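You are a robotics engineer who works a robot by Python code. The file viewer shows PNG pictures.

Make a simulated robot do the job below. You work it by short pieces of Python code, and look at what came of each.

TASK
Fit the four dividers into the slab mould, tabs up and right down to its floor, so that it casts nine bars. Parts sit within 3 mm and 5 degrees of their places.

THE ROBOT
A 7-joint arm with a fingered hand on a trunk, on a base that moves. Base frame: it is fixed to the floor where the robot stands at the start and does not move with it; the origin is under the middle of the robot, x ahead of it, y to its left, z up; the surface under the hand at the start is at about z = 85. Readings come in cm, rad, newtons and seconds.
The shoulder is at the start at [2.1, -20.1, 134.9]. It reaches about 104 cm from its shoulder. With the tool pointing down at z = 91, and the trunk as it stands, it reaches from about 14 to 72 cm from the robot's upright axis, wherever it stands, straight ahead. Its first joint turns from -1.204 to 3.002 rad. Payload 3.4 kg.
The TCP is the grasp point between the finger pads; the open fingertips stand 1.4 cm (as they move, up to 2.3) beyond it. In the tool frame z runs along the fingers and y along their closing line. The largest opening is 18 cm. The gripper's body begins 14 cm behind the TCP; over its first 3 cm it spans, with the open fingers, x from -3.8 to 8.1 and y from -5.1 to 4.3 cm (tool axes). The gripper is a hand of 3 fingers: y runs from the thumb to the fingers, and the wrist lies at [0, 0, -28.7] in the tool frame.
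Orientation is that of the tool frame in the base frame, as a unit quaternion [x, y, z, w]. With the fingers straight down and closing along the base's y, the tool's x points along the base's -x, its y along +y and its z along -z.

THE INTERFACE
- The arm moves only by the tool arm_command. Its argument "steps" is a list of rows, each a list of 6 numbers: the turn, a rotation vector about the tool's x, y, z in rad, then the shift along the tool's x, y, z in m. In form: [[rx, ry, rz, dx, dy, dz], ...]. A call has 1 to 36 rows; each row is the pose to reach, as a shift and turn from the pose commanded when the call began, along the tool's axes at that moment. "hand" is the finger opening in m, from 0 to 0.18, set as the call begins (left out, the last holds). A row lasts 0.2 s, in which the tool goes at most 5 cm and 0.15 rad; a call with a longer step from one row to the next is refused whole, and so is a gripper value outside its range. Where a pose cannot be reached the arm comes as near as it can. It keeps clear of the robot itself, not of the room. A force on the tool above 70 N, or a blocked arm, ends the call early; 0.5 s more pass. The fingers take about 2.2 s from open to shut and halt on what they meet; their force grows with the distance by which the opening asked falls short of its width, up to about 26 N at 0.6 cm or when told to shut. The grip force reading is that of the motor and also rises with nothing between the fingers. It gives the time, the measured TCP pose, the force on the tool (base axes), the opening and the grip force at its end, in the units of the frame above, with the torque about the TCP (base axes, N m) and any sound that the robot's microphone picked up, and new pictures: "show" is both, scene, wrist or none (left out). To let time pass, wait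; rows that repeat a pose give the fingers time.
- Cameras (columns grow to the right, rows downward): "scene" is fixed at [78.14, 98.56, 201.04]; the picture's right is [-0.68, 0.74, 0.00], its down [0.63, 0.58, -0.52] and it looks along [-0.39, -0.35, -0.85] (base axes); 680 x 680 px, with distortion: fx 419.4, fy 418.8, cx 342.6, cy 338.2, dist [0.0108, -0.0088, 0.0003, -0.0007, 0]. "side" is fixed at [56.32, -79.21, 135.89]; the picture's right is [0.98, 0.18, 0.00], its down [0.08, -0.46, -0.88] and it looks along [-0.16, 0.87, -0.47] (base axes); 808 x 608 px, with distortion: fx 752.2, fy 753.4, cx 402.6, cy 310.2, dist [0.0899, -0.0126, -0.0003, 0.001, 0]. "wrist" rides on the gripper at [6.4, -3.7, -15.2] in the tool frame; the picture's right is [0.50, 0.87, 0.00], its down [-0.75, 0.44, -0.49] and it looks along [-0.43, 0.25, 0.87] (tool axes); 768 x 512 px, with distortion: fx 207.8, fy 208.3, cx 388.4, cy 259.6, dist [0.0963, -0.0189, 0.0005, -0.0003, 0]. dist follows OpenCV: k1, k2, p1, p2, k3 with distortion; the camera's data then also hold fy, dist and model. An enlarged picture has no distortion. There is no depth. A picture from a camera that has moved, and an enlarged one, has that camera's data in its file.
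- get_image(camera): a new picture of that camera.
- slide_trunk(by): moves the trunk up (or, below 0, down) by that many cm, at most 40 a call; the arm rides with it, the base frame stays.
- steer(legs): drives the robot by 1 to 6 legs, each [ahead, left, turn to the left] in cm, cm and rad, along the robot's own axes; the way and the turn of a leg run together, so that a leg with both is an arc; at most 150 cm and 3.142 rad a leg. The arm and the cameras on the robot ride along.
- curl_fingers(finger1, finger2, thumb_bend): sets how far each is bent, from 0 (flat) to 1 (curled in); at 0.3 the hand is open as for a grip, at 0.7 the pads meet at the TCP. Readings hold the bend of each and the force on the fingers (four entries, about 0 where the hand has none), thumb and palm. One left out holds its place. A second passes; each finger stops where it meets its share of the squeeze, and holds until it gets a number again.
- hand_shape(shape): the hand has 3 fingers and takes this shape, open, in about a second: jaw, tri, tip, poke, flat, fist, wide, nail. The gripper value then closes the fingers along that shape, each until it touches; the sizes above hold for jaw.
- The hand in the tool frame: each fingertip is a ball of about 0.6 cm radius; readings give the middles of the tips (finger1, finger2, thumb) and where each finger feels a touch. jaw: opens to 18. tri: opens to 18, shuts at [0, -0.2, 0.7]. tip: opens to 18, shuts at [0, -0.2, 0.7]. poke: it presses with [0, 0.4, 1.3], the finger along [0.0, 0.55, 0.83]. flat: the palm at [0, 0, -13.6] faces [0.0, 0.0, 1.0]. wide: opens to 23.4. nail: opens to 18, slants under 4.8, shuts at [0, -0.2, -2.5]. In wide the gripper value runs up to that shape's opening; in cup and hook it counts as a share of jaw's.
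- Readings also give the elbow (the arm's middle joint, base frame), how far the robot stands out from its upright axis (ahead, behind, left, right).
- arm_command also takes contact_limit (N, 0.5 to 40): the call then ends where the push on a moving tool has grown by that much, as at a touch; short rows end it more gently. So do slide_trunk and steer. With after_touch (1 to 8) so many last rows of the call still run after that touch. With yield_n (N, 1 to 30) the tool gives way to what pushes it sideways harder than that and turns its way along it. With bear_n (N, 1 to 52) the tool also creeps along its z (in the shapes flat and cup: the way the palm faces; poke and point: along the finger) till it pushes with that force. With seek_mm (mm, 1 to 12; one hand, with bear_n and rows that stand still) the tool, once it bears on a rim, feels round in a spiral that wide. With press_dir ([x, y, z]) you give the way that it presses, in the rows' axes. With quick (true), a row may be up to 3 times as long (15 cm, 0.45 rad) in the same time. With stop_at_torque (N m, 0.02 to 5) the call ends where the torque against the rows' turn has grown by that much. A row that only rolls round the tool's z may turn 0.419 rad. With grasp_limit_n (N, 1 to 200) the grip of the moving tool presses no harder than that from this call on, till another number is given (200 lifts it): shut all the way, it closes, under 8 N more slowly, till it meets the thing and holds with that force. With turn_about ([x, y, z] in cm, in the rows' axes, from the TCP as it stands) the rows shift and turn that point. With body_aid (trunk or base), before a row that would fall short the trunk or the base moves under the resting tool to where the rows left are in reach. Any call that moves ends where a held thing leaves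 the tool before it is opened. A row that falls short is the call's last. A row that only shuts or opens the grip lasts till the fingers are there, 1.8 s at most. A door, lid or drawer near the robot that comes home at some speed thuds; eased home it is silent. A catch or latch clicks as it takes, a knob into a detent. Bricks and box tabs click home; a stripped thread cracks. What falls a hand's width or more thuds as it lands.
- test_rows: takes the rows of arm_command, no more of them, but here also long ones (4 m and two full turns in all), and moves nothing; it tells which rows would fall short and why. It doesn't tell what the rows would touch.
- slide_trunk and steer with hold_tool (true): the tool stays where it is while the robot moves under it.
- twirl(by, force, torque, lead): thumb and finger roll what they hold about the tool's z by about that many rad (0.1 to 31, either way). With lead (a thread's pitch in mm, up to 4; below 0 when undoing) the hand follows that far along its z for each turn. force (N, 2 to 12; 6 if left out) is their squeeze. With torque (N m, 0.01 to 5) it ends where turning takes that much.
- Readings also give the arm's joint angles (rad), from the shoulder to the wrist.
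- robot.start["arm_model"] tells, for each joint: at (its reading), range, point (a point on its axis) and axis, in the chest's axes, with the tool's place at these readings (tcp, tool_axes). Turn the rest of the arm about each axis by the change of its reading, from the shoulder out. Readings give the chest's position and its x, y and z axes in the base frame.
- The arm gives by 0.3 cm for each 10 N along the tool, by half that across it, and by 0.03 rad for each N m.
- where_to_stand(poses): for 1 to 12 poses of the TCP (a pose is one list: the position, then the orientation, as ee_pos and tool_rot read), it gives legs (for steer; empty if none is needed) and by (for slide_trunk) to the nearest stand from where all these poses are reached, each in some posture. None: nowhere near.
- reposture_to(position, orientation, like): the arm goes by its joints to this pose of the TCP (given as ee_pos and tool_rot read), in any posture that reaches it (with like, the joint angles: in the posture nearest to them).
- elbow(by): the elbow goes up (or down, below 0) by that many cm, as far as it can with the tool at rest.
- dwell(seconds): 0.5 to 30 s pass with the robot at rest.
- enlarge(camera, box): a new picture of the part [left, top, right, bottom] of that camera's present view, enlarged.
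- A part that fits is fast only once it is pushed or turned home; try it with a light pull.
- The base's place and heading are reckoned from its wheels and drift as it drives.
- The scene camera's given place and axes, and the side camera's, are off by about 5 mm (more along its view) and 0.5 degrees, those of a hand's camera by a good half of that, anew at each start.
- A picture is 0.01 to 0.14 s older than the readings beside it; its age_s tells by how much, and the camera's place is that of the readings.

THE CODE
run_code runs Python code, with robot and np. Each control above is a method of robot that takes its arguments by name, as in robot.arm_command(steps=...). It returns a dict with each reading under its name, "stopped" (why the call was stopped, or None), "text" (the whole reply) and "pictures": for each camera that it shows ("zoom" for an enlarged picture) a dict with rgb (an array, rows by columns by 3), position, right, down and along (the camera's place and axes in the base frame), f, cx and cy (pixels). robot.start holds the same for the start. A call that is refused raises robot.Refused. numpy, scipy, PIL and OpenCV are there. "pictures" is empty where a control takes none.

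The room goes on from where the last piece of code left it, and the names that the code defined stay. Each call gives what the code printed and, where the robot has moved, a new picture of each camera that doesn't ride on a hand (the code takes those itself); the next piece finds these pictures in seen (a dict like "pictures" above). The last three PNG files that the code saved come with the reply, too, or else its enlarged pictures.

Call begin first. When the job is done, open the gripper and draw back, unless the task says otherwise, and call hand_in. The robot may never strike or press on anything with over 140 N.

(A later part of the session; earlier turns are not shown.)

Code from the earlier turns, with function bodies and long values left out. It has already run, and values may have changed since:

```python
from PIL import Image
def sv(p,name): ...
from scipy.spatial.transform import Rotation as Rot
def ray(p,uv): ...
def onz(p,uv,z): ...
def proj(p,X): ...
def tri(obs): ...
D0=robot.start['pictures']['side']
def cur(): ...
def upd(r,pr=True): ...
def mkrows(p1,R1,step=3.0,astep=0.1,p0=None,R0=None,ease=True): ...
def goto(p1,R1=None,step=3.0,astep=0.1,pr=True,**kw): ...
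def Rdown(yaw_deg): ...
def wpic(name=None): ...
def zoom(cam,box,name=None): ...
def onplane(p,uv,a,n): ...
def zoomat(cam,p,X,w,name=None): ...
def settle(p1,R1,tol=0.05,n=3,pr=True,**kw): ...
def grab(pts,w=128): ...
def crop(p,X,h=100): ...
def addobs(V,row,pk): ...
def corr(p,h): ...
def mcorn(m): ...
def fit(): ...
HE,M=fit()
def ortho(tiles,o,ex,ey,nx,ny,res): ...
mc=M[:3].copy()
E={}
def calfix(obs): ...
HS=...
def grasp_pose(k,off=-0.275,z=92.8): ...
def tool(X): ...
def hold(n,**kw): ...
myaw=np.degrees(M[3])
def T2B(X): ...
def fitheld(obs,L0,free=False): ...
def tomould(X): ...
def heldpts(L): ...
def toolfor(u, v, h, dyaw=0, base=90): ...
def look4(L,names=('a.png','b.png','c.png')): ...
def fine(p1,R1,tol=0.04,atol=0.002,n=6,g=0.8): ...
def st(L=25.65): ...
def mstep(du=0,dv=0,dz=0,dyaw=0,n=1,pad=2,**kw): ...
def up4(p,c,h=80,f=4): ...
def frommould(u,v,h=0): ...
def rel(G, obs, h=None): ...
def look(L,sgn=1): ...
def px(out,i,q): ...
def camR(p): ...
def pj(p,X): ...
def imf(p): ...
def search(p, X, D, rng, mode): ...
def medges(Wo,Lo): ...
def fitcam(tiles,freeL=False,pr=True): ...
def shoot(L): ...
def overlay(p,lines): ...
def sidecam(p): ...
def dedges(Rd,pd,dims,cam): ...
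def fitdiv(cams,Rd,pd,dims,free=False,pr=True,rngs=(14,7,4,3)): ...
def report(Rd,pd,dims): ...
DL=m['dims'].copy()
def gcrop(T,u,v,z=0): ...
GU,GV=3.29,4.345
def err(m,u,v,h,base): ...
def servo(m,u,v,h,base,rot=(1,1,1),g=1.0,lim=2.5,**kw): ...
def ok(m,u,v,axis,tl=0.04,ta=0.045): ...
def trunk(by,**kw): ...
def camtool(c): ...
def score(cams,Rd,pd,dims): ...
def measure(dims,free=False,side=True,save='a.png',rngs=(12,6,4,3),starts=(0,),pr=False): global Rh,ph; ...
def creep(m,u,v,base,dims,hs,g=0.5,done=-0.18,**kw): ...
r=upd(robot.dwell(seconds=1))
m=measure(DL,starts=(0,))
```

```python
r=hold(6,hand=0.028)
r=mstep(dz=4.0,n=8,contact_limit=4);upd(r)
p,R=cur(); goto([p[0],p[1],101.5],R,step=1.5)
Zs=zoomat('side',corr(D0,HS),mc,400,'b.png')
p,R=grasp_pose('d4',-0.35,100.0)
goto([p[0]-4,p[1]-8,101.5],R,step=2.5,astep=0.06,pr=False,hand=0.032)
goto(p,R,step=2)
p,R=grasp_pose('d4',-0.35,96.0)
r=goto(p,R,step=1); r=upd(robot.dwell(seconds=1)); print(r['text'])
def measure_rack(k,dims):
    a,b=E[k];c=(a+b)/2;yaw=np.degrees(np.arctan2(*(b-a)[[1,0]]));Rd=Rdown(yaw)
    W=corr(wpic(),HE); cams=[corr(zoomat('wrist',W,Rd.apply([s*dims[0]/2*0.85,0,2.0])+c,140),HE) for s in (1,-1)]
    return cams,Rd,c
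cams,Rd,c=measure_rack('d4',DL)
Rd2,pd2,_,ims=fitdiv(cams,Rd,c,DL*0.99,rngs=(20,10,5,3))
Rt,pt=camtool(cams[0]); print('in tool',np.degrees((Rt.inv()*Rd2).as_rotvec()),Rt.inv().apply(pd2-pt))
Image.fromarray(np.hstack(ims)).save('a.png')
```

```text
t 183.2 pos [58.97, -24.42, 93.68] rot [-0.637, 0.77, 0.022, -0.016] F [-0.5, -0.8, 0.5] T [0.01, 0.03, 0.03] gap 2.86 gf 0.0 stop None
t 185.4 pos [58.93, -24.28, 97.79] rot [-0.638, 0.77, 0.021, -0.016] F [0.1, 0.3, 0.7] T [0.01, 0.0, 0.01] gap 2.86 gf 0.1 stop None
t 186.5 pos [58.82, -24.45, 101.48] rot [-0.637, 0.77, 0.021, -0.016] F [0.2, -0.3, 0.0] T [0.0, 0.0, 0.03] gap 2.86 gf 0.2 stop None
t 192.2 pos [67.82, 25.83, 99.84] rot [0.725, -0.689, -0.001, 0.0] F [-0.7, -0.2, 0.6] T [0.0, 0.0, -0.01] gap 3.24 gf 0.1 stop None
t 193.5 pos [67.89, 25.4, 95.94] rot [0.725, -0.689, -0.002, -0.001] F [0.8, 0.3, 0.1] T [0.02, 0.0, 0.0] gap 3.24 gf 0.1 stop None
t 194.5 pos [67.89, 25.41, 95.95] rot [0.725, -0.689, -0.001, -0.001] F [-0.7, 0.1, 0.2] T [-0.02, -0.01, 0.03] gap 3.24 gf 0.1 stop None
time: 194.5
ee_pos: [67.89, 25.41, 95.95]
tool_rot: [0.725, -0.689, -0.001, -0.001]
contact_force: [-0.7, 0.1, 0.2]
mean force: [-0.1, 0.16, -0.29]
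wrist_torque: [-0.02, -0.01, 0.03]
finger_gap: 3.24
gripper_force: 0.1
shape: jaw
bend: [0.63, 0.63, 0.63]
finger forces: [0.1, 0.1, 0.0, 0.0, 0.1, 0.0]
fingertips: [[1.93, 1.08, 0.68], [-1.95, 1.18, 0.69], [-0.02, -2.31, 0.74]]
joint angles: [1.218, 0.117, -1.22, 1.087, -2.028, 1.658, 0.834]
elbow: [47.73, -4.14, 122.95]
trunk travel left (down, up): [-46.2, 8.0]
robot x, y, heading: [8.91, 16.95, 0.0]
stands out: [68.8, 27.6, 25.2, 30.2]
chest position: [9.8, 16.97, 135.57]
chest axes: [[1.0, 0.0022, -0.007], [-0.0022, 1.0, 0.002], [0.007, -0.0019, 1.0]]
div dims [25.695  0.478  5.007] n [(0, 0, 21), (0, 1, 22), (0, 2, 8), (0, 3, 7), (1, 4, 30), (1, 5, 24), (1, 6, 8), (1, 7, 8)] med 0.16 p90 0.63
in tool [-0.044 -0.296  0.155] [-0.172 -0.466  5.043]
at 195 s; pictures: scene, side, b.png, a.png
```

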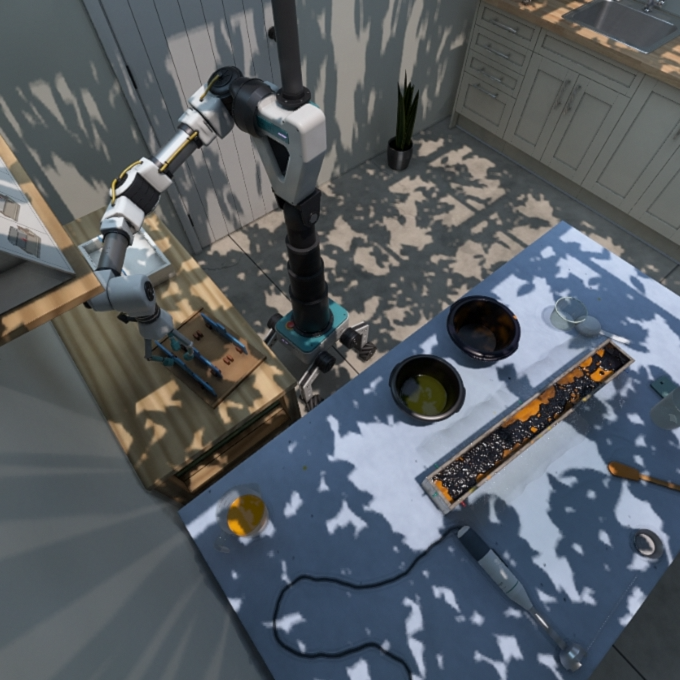

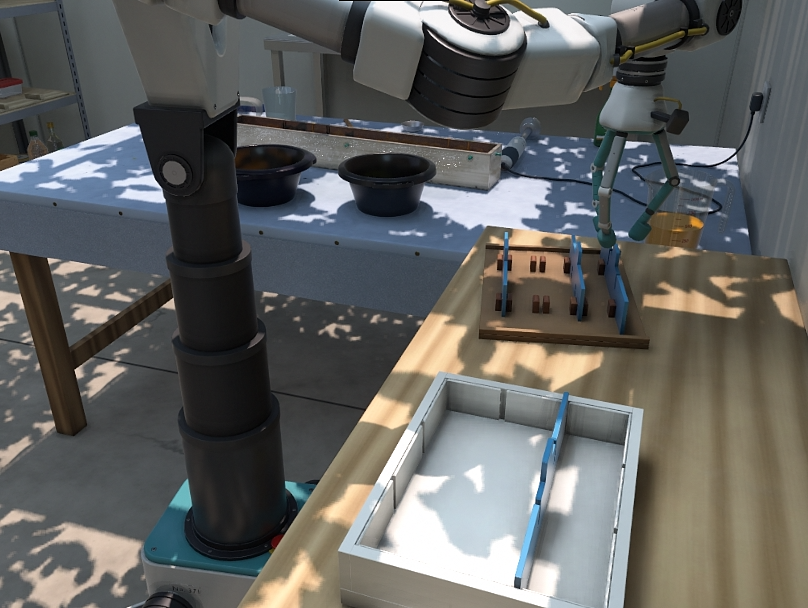

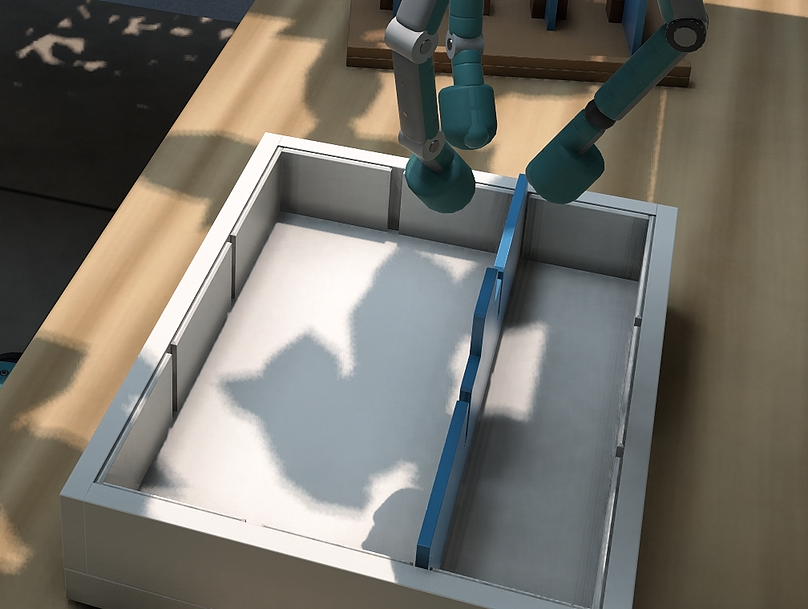

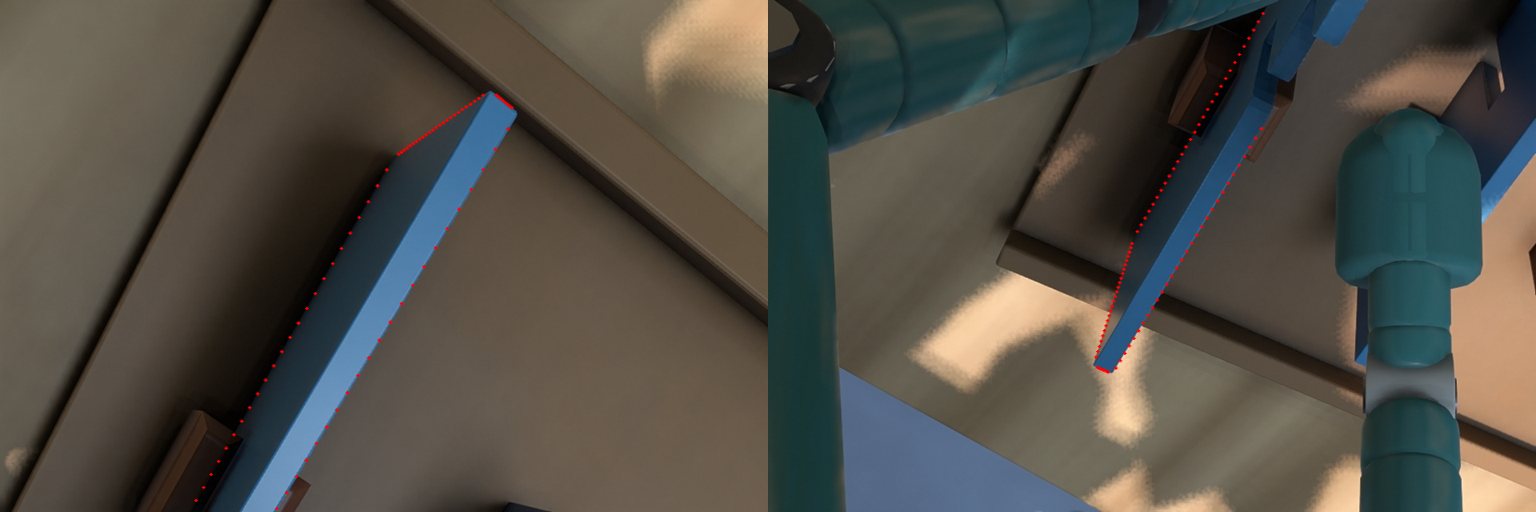

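```python
def tstep(d,n=6,pad=2,**kw):
    row=np.r_[0,0,0,np.array(d)/100]
    return upd(robot.arm_command(steps=[[float(x) for x in row*min(1,(i+1)/n)] for i in range(n+pad)],**kw))
def pick(rel_):
    r=tstep([rel_[0],rel_[1]+0.3,rel_[2]-1.75],n=8,contact_limit=3)
    if r['stopped']: return False
    hold(4,hand=0.018)
    r=hold(8,hand=0.0); print(r['fingertips'],r['finger forces'])
    r=mstep(dz=1.2,n=4,contact_limit=5);upd(r)
    if r['stopped']: return False
    p,R=cur(); goto([p[0],p[1],101.5],R,step=0.8)
    r=upd(robot.dwell(seconds=1)); print(r['mean force'],r['fingertips'])
    return True
print(pick(Rt.inv().apply(pd2-pt)))
W=wpic('a.png');p,R=cur()
Zs=zoomat('side',corr(D0,HS),p+[0,0,-4],180,'b.png')
```

```text
t 196.7 pos [68.09, 25.63, 92.86] rot [0.726, -0.688, -0.002, -0.001] F [0.1, -0.4, 0.6] T [0.0, 0.04, 0.0] gap 3.24 gf 0.0 stop None
t 198.3 pos [68.1, 25.62, 92.87] rot [0.725, -0.689, -0.001, -0.001] F [-0.3, -0.8, 0.4] T [-0.03, -0.02, -0.02] gap 1.92 gf 0.0 stop None
t 200.5 pos [68.1, 25.63, 92.85] rot [0.725, -0.689, -0.002, -0.001] F [-0.3, 1.0, -0.2] T [-0.04, 0.0, -0.02] gap 0.46 gf 25.6 stop None
[[0.41, 0.49, 0.65], [-0.27, 0.49, 0.75], [0.0, -0.74, 0.62]] [0.0, 0.0, 0.1, 0.0, 26.0, 0.0]
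t 201.9 pos [68.18, 25.59, 93.88] rot [0.725, -0.689, -0.002, -0.001] F [-0.3, 0.1, -1.0] T [0.02, 0.03, -0.02] gap 0.46 gf 25.6 stop None
t 204.3 pos [68.32, 25.84, 101.56] rot [0.725, -0.689, -0.001, -0.001] F [-0.7, -0.8, -1.6] T [-0.02, 0.03, 0.0] gap 0.47 gf 25.9 stop None
t 205.3 pos [68.32, 25.84, 101.55] rot [0.725, -0.689, -0.001, -0.001] F [1.0, 0.4, -1.8] T [-0.02, 0.0, -0.02] gap 0.47 gf 26.0 stop None
[0.04, -0.38, -0.73] [[0.41, 0.49, 0.65], [-0.27, 0.49, 0.75], [0.0, -0.74, 0.62]]
True
at 205 s; pictures: scene, side, a.png, b.png
```

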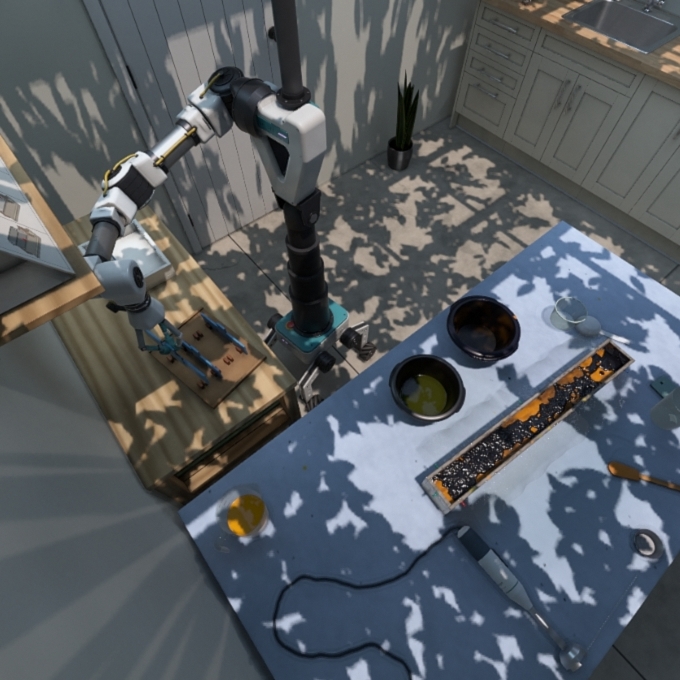

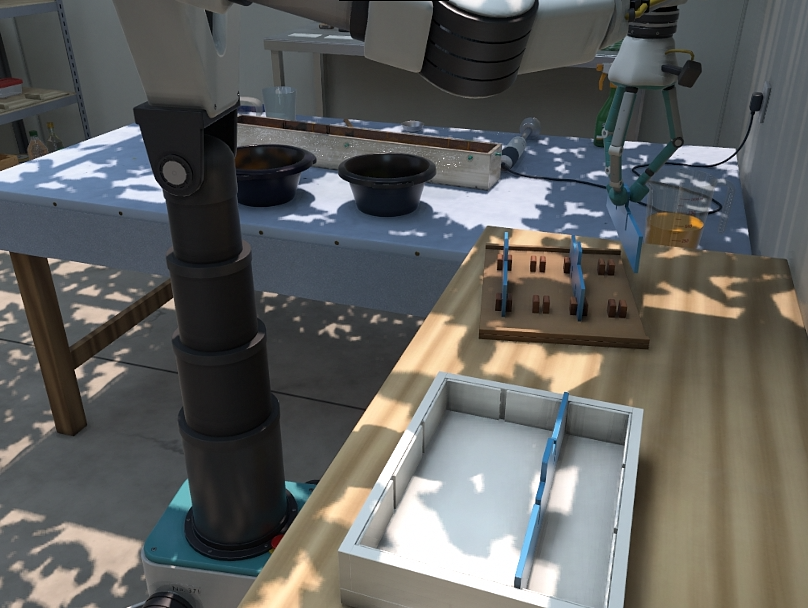

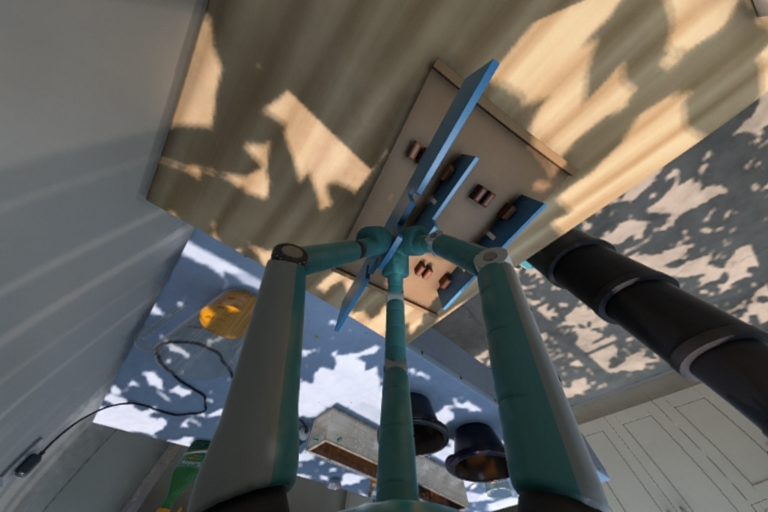

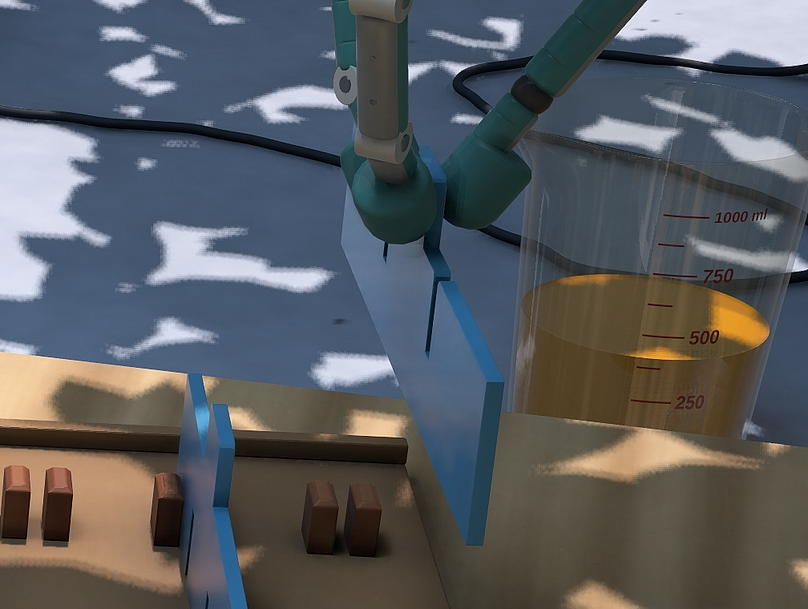

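```python
p,R=cur(); goto([p[0]-3,p[1]-3,103],R,step=1.5,pr=False)
Rh,ph=Rot.from_rotvec(np.radians([1.0,0.0,-0.5])),np.array([0,-0.25,1.7])
p,R=toolfor(-GU,0,2.5)
goto([p[0],p[1],103],R,step=2,astep=0.05,pr=False); goto(p,R,step=1); upd(robot.dwell(seconds=1))
m=measure(DL,rngs=(30,20,12,6,4,3),starts=(0,-1,1),pr=False)
```

```text
t 213.1 pos [52.0, -23.44, 100.06] rot [-0.648, 0.762, 0.006, -0.007] F [0.3, -0.2, -1.2] T [0.01, -0.01, 0.0] gap 0.47 gf 25.7 stop None
t 214.1 pos [52.01, -23.46, 100.05] rot [-0.647, 0.763, 0.004, -0.007] F [-0.2, -0.4, -0.2] T [0.01, 0.0, -0.01] gap 0.47 gf 25.6 stop None
score 267 hand [ 1.3  0.7 -1.9] [-0.11 -0.15  1.77] | bottom [ -3.39 -12.9    2.54] [-4.06 13.04  2.07] top [ -3.43 -12.81   7.6 ] [-4.1  13.13  7.13]
at 214 s; pictures: scene, side, a.png
```

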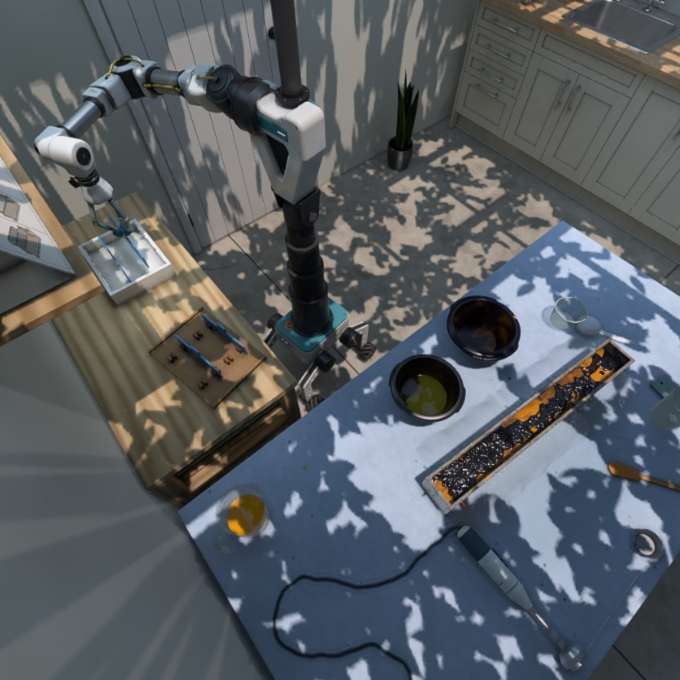

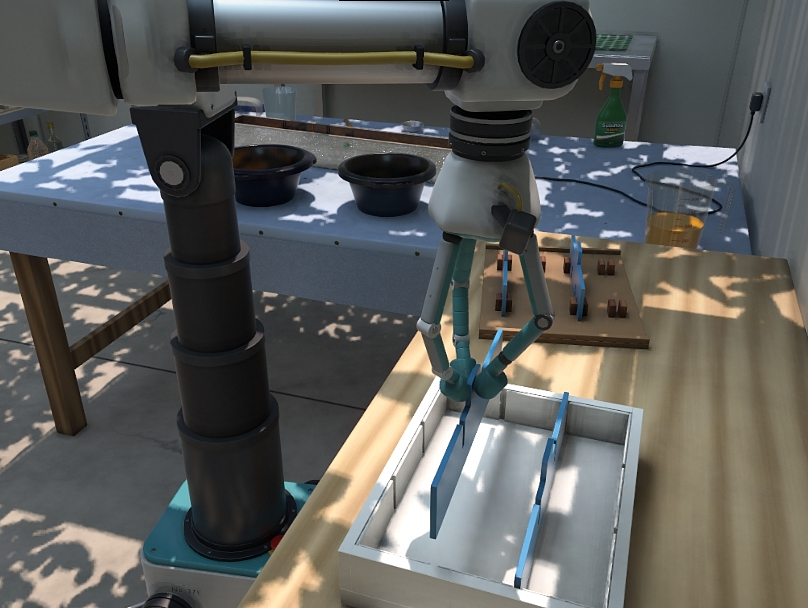

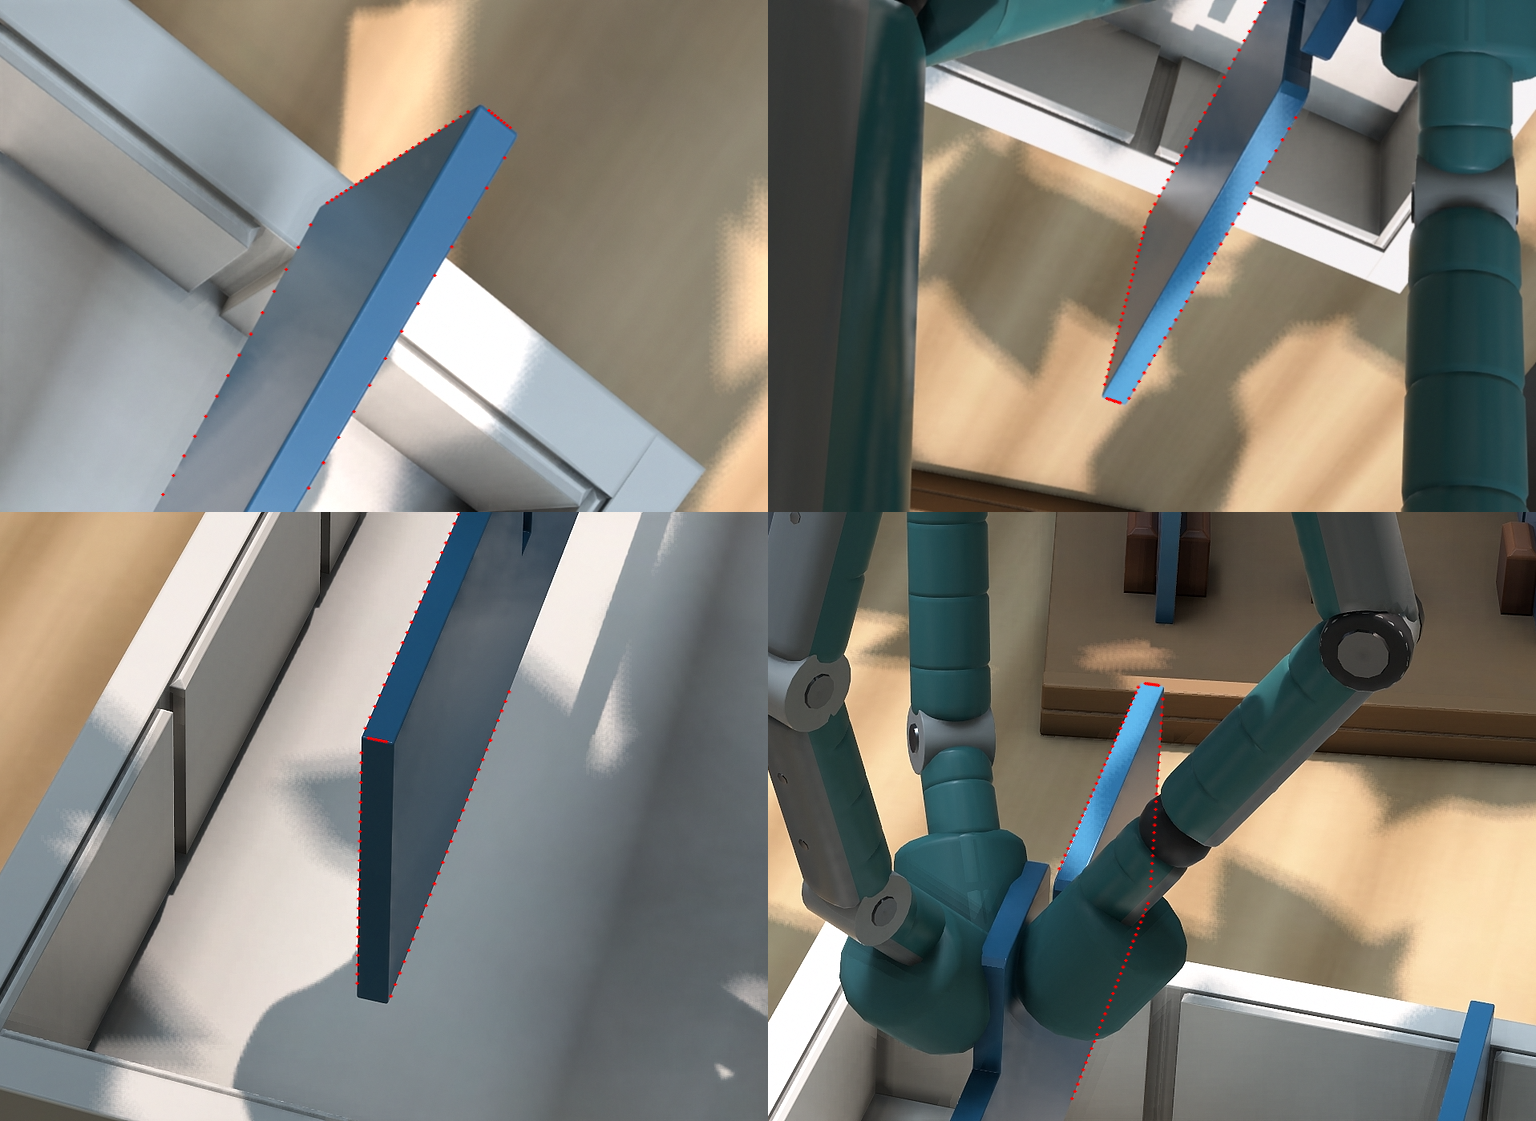

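```python
for h,g,rot in ((1.5,0.9,(1,1,1)),(0.9,0.7,(1,1,1)),(0.55,0.6,(0,0,1)),(0.4,0.5,(0,0,1)),(0.28,0.5,(0,0,1))):
    servo(m,-GU,0,h,90,rot=rot,g=g); m=measure(DL)
```

```text
move rot [ 0.971  0.255 -1.346] du,dv,dz [ 0.391 -0.06  -0.807]
  F [-0.18, -0.12, -0.44]
score 273 hand [ 1.31  0.69 -1.92] [-0.11 -0.16  1.78] | bottom [ -3.18 -12.86   1.63] [-3.14 13.09  1.56] top [ -3.18 -12.85   6.68] [-3.15 13.1   6.62] 
  move rot [0.106 0.055 0.058] du,dv,dz [-0.093 -0.079 -0.694]
  F [0.17, -0.13, -0.63]
score 272 hand [ 1.32  0.71 -1.95] [-0.11 -0.15  1.78] | bottom [ -3.44 -12.94   0.71] [-3.41 13.01  0.81] top [ -3.4  -12.96   5.77] [-3.38 13.    5.86] 
  move rot [-0.   -0.    0.03] du,dv,dz [ 0.08  -0.022 -0.208]
  F [0.23, 0.11, -0.68]
score 277 hand [ 1.32  0.7  -1.95] [-0.11 -0.15  1.77] | bottom [ -3.38 -12.99   0.55] [-3.36 12.96  0.64] top [ -3.35 -13.01   5.6 ] [-3.33 12.94  5.69] 
  move rot [-0.    -0.     0.026] du,dv,dz [ 0.04   0.008 -0.191]
  F [0.23, 0.13, -0.56]
score 281 hand [ 1.33  0.72 -1.96] [-0.11 -0.15  1.78] | bottom [ -3.26 -12.97   0.38] [-3.24 12.98  0.47] top [ -3.23 -12.99   5.44] [-3.21 12.97  5.53] 
  move rot [-0.    -0.     0.022] du,dv,dz [-0.019 -0.004 -0.142]
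  F [-0.07, -0.02, -0.6]
score 281 hand [ 1.33  0.71 -1.96] [-0.11 -0.15  1.78] | bottom [ -3.3  -12.94   0.16] [-3.28 13.02  0.24] top [ -3.27 -12.96   5.21] [-3.25 13.    5.3 ]
at 225 s; pictures: scene, side, a.png
```

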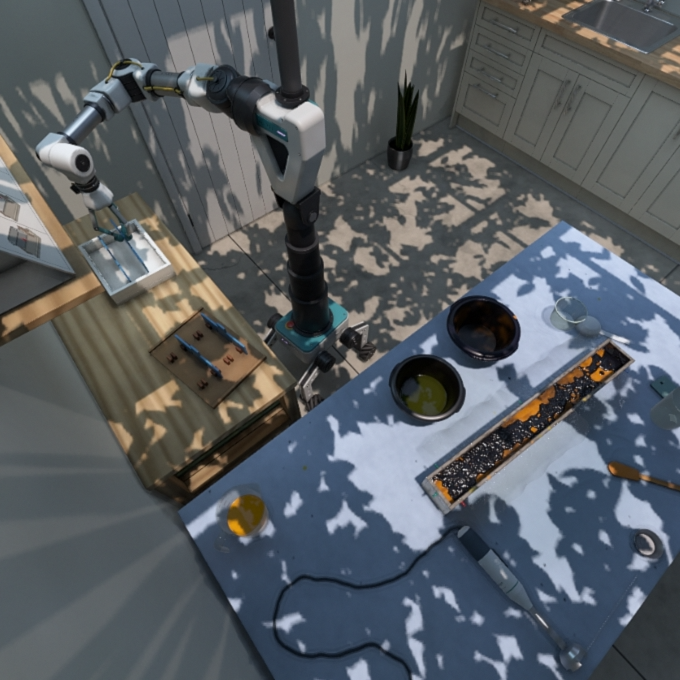

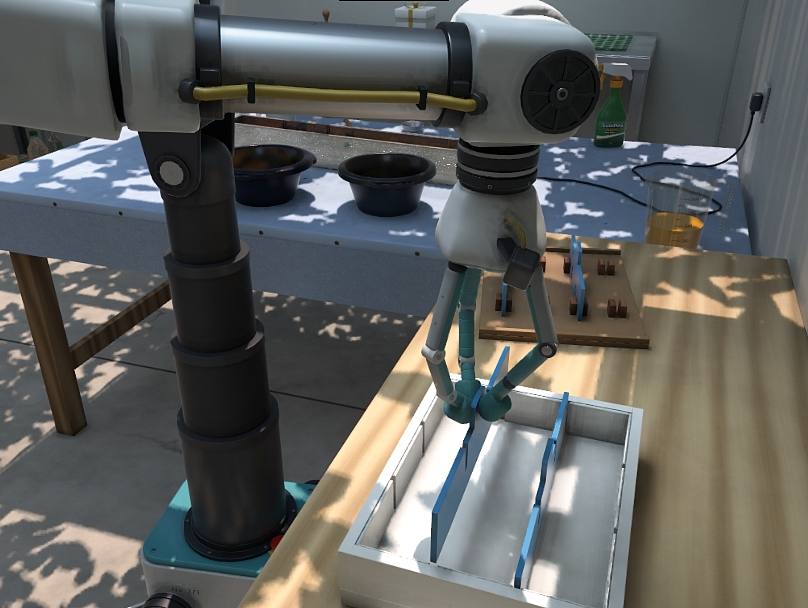

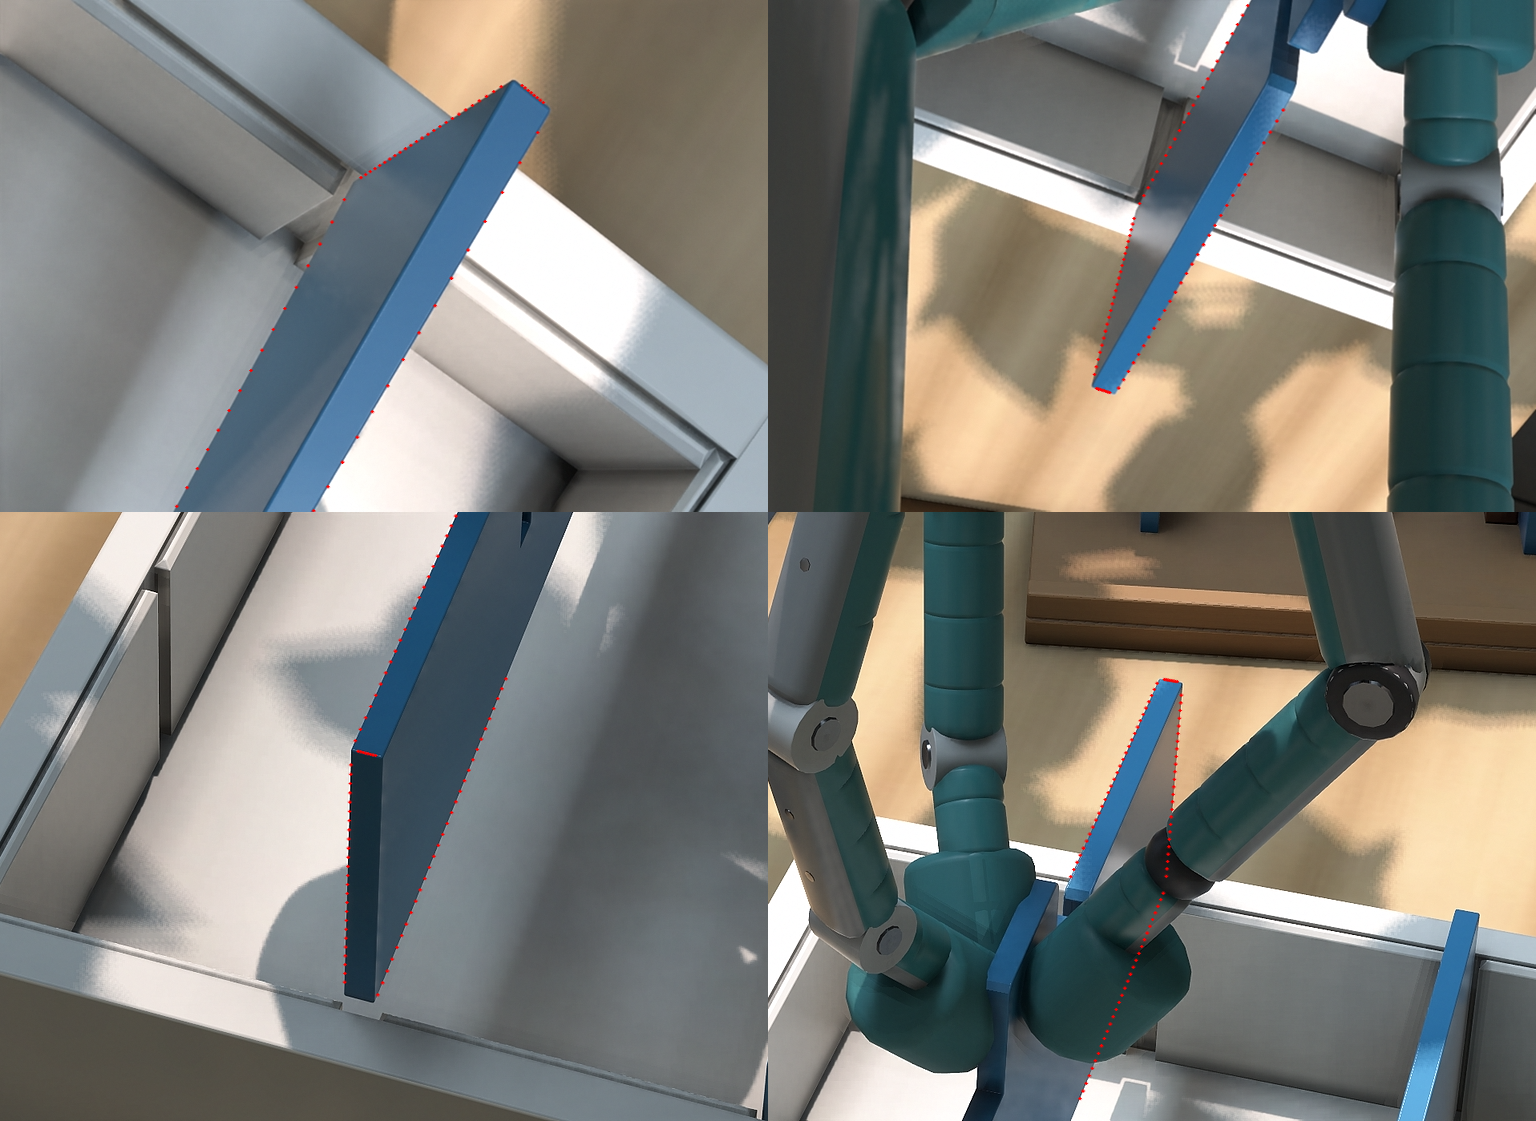

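```python
m=creep(m,-GU,-0.03,90,DL,[0.1,0.0,-0.1,-0.2,-0.28,-0.3,-0.3])
def feed(m,u,v,base,dims,hs,**kw):
    for h in hs:
        r=servo(m,u,v,h,base,rot=(0,0,0),g=0.4,lim=3); m=measure(dims,starts=(0,-1,1),**kw)
        if abs(m['P'][0,2]-m['P'][1,2])>0.6 or m['score']<120 or np.linalg.norm(r['mean force'])>3 or abs((m['P'][0,2]+m['P'][1,2])/2-h)>0.35: print('check');break
    return m
if max(m['P'][0,2],m['P'][1,2])<-0.18: m=feed(m,-GU,-0.03,90,DL,(-0.45,-0.7,-1.2,-2.0,-3.0,-3.6))
```

```text
move rot [-0.    -0.     0.021] du,dv,dz [ 0.002 -0.034 -0.1  ]
  F [-0.17, -0.01, -1.11]
score 277 hand [ 1.33  0.72 -1.97] [-0.11 -0.15  1.77] | bottom [ -3.25 -12.99   0.09] [-3.24 12.97  0.18] top [ -3.22 -13.     5.15] [-3.21 12.95  5.24] 
  move rot [-0.    -0.     0.015] du,dv,dz [-0.023 -0.011 -0.135]
  F [-0.14, 0.15, -0.5]
score 275 hand [ 1.33  0.73 -1.97] [-0.11 -0.15  1.78] | bottom [ -3.34 -13.05  -0.08] [-3.33 12.91  0.01] top [ -3.31 -13.07   4.98] [-3.3  12.89  5.07] 
  move rot [-0.    -0.     0.016] du,dv,dz [ 0.023  0.021 -0.068]
  F [0.0, 0.03, -0.47]
score 277 hand [ 1.33  0.72 -1.98] [-0.11 -0.15  1.78] | bottom [ -3.3  -13.    -0.19] [-3.29 12.95 -0.11] top [ -3.27 -13.02   4.86] [-3.26 12.94  4.95] 
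  move rot [-0.    -0.     0.009] du,dv,dz [ 0.003 -0.004 -0.048]
  F [0.07, -0.06, -0.59]
score 277 hand [ 1.35  1.06 -1.99] [-0.1  -0.15  1.78] | bottom [ -3.27 -12.94  -0.18] [-3.26 13.01 -0.25] top [ -3.23 -12.93   4.88] [-3.23 13.03  4.81] 
both in
  move rot [ 0. -0.  0.] du,dv,dz [-0.011 -0.026 -0.235]
  F [-0.09, 0.05, -0.69]
score 270 hand [ 1.34  0.79 -2.01] [-0.11 -0.15  1.78] | bottom [ -3.32 -13.01  -0.38] [-3.32 12.94 -0.32] top [ -3.28 -13.02   4.68] [-3.29 12.93  4.73] 
  move rot [-0. -0. -0.] du,dv,dz [ 0.011  0.002 -0.347]
  F [0.22, -0.02, -0.63]
score 262 hand [ 1.52  0.79 -1.96] [-0.11 -0.16  1.77] | bottom [ -3.36 -12.98  -0.71] [-3.34 12.98 -0.65] top [ -3.35 -12.99   4.35] [-3.33 12.96  4.41] 
  move rot [-0. -0.  0.] du,dv,dz [ 0.024 -0.011 -0.522]
  F [0.12, 0.21, -0.59]
score 258 hand [ 1.36  0.74 -2.07] [-0.11 -0.15  1.77] | bottom [ -3.27 -13.06  -1.28] [-3.3 12.9 -1.2] top [ -3.24 -13.07   3.78] [-3.27 12.88  3.86] 
  move rot [-0. -0. -0.] du,dv,dz [-0.003  0.021 -0.759]
  F [0.05, 0.07, -0.5]
score 249 hand [ 1.37  0.64 -2.09] [-0.12 -0.16  1.76] | bottom [ -3.23 -13.02  -2.03] [-3.27 12.94 -1.91] top [ -3.21 -13.04   3.03] [-3.24 12.91  3.15] 
  move rot [-0. -0. -0.] du,dv,dz [-0.016  0.003 -1.032]
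  F [-0.04, 0.31, -0.79]
score 238 hand [ 1.45  0.7  -1.97] [-0.12 -0.16  1.77] | bottom [ -3.35 -13.05  -3.09] [-3.33 12.9  -2.99] top [ -3.33 -13.07   1.97] [-3.31 12.88  2.07] 
  move rot [-0. -0.  0.] du,dv,dz [ 0.021  0.018 -0.563]
  F [0.06, 0.21, -0.18]
score 233 hand [ 1.41  0.69 -2.14] [-0.12 -0.15  1.77] | bottom [ -3.27 -13.    -3.67] [-3.34 12.96 -3.57] top [ -3.25 -13.02   1.39] [-3.31 12.94  1.49]
at 246 s; pictures: scene, side, a.png
```

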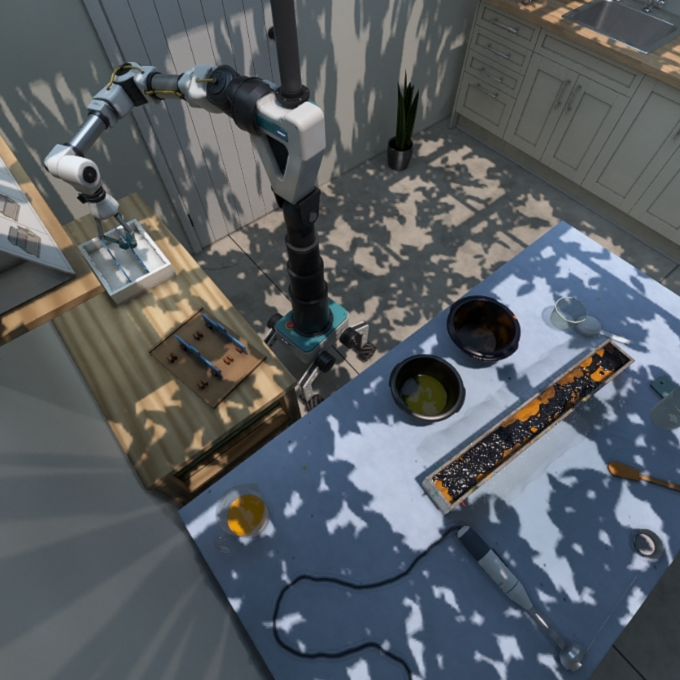

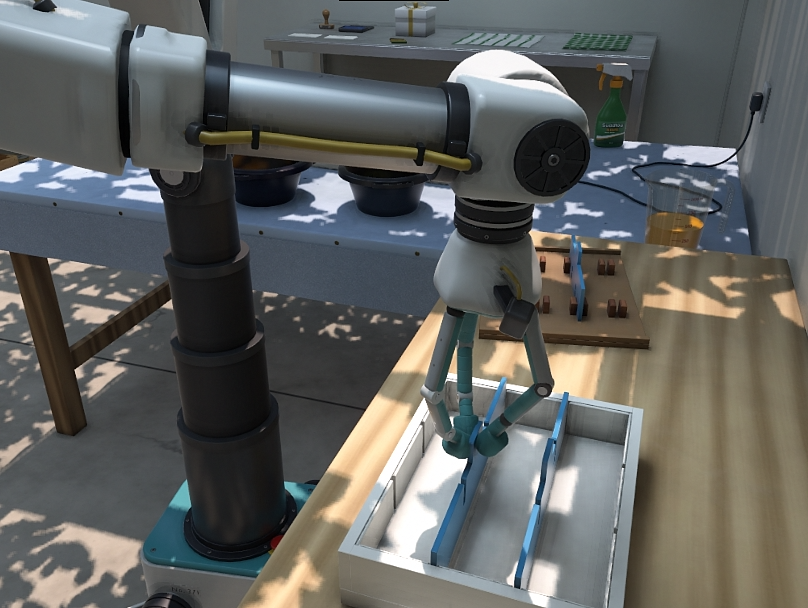

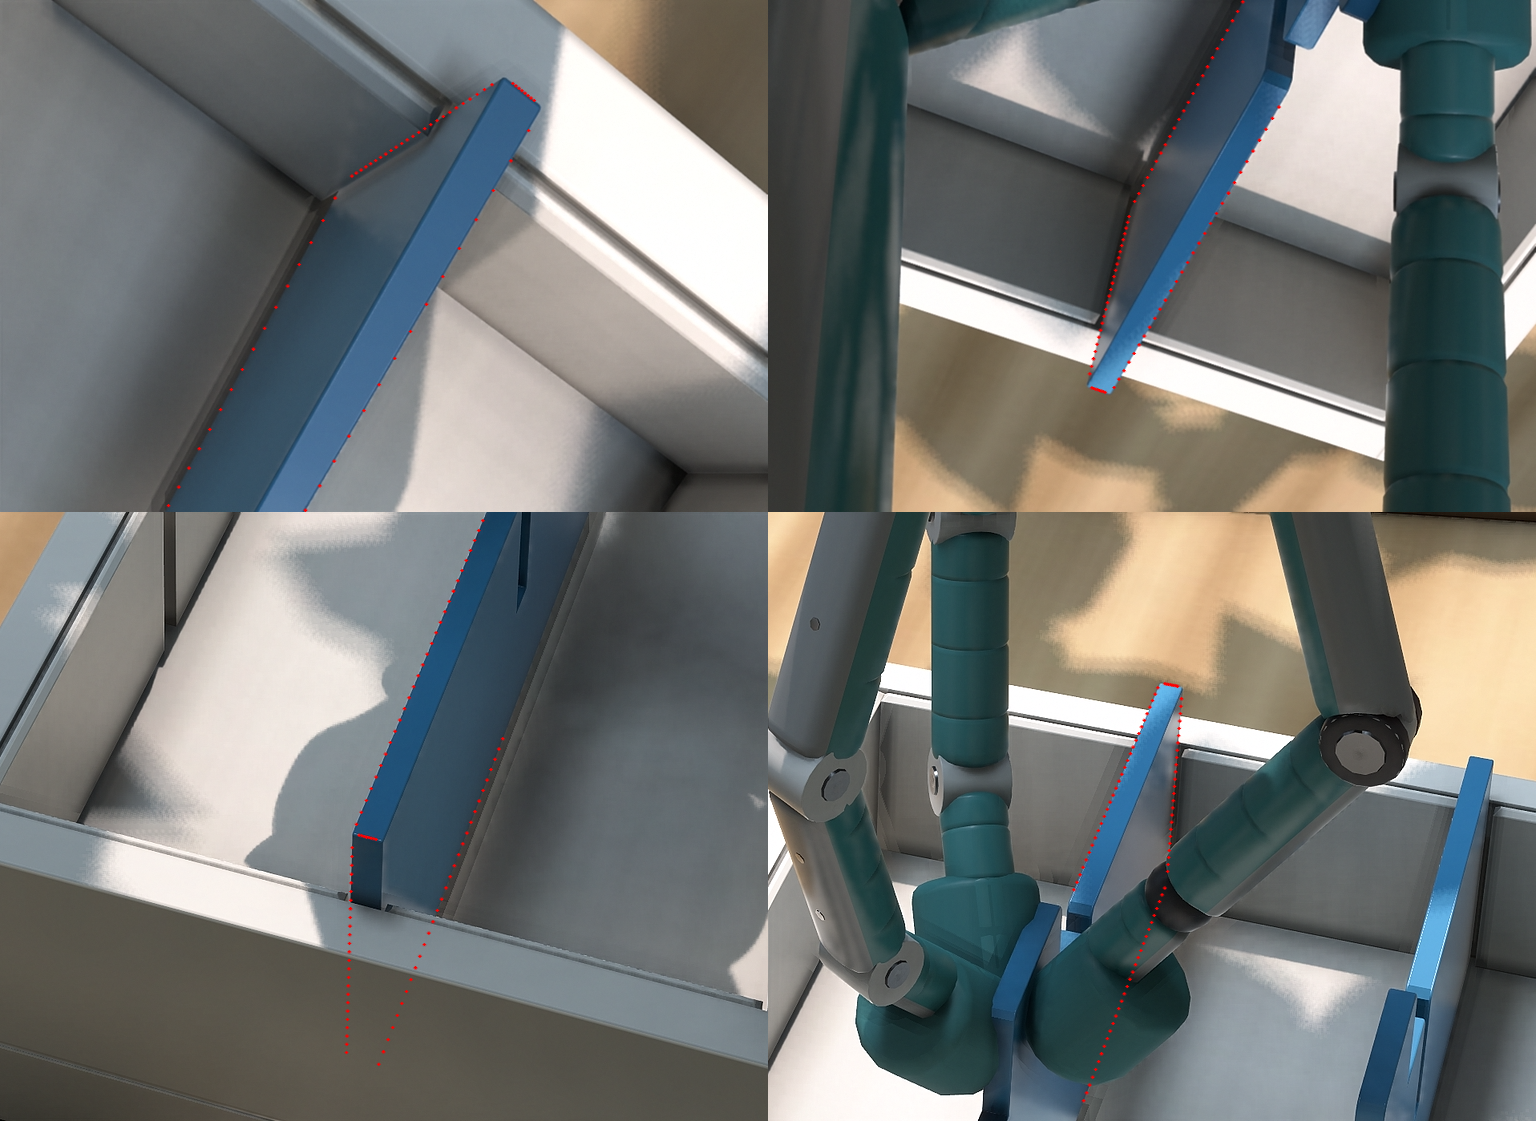

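```python
r=mstep(dz=-1.2,n=12,contact_limit=4);upd(r)
r=upd(robot.dwell(seconds=1));print(r['mean force'])
m=measure(DL)
if max(m['P'][0,2],m['P'][1,2])<-3.93:
    r=hold(6,hand=0.028)
    r=mstep(dz=4.0,n=8,contact_limit=4);upd(r)
    p,R=cur(); goto([p[0],p[1],102],R,step=1.5)
    goto(frommould(-2,-1,102-mc[2]),Rdown(myaw+90),hand=0.12); hold(4); upd(robot.dwell(seconds=1))
    T=shoot(25.9); W=corr(wpic(),HE)
    T+= [corr(zoomat('wrist',W,frommould(u,v,1),128),HE) for u,v in [(3.29,4.345),(3.29,-4.345),(-3.29,4.345),(-3.29,-4.345)]]
    x=fitcam(T); T=[corr(p,x[:6]) for p in T]
    Image.fromarray(np.hstack([gcrop([p],u,v,1.03) for p,(u,v) in zip(T[-4:],[(3.29,4.345),(3.29,-4.345),(-3.29,4.345),(-3.29,-4.345)])])).save('b.png')
    zoomat('side',corr(D0,HS),mc,400,'c.png')
```

```text
t 248.2 pos [52.54, -23.64, 93.74] rot [-0.636, 0.771, 0.018, -0.004] F [0.6, 0.1, -1.2] T [0.0, -0.03, 0.0] gap 0.46 gf 25.4 stop stopped in row 7: the force on the tool changed by as much as was asked; the commanded pose now lies on the row's line, as far along as the tool got
t 249.2 pos [52.55, -23.67, 93.74] rot [-0.636, 0.771, 0.017, -0.004] F [0.0, 0.3, -0.9] T [-0.02, -0.01, -0.03] gap 0.46 gf 25.7 stop None
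[-0.23, 0.03, -0.72]
score 223 hand [ 1.09  0.86 -2.06] [-0.11 -0.15  1.76] | bottom [ -3.26 -12.99  -4.03] [-3.28 12.97 -4.  ] top [ -3.21 -12.99   1.03] [-3.23 12.96  1.06] 
t 251.3 pos [52.52, -23.63, 93.7] rot [-0.636, 0.771, 0.017, -0.004] F [-0.8, 0.1, 0.6] T [0.01, 0.0, -0.05] gap 2.91 gf 0.1 stop None
t 253.5 pos [52.52, -23.56, 97.98] rot [-0.636, 0.771, 0.017, -0.004] F [-0.1, 0.0, -0.2] T [0.01, -0.03, 0.01] gap 2.91 gf 0.0 stop None
t 254.6 pos [52.55, -23.66, 101.91] rot [-0.636, 0.771, 0.018, -0.003] F [-0.7, -0.5, -0.3] T [-0.01, 0.0, 0.02] gap 2.91 gf 0.0 stop None
t 255.4 pos [53.8, -24.45, 102.09] rot [-0.651, 0.759, -0.002, 0.001] F [-0.4, -0.2, -0.6] T [0.02, -0.02, -0.02] gap 8.55 gf 0.1 stop None
t 256.7 pos [53.8, -24.46, 102.09] rot [-0.65, 0.76, -0.002, 0.001] F [-0.6, -0.8, -0.3] T [0.0, -0.02, -0.02] gap 11.91 gf 0.0 stop None
t 257.7 pos [53.8, -24.46, 102.09] rot [-0.65, 0.76, -0.002, 0.001] F [-0.4, -0.6, -0.7] T [0.0, 0.01, 0.0] gap 11.91 gf 0.0 stop None
cam [ 0.002 -0.002 -0.     0.133 -0.004  0.04  -0.   ] n [124, 333, 230, 205] med 0.09 p90 0.24
at 258 s; pictures: scene, side, a.png, b.png, c.png
```

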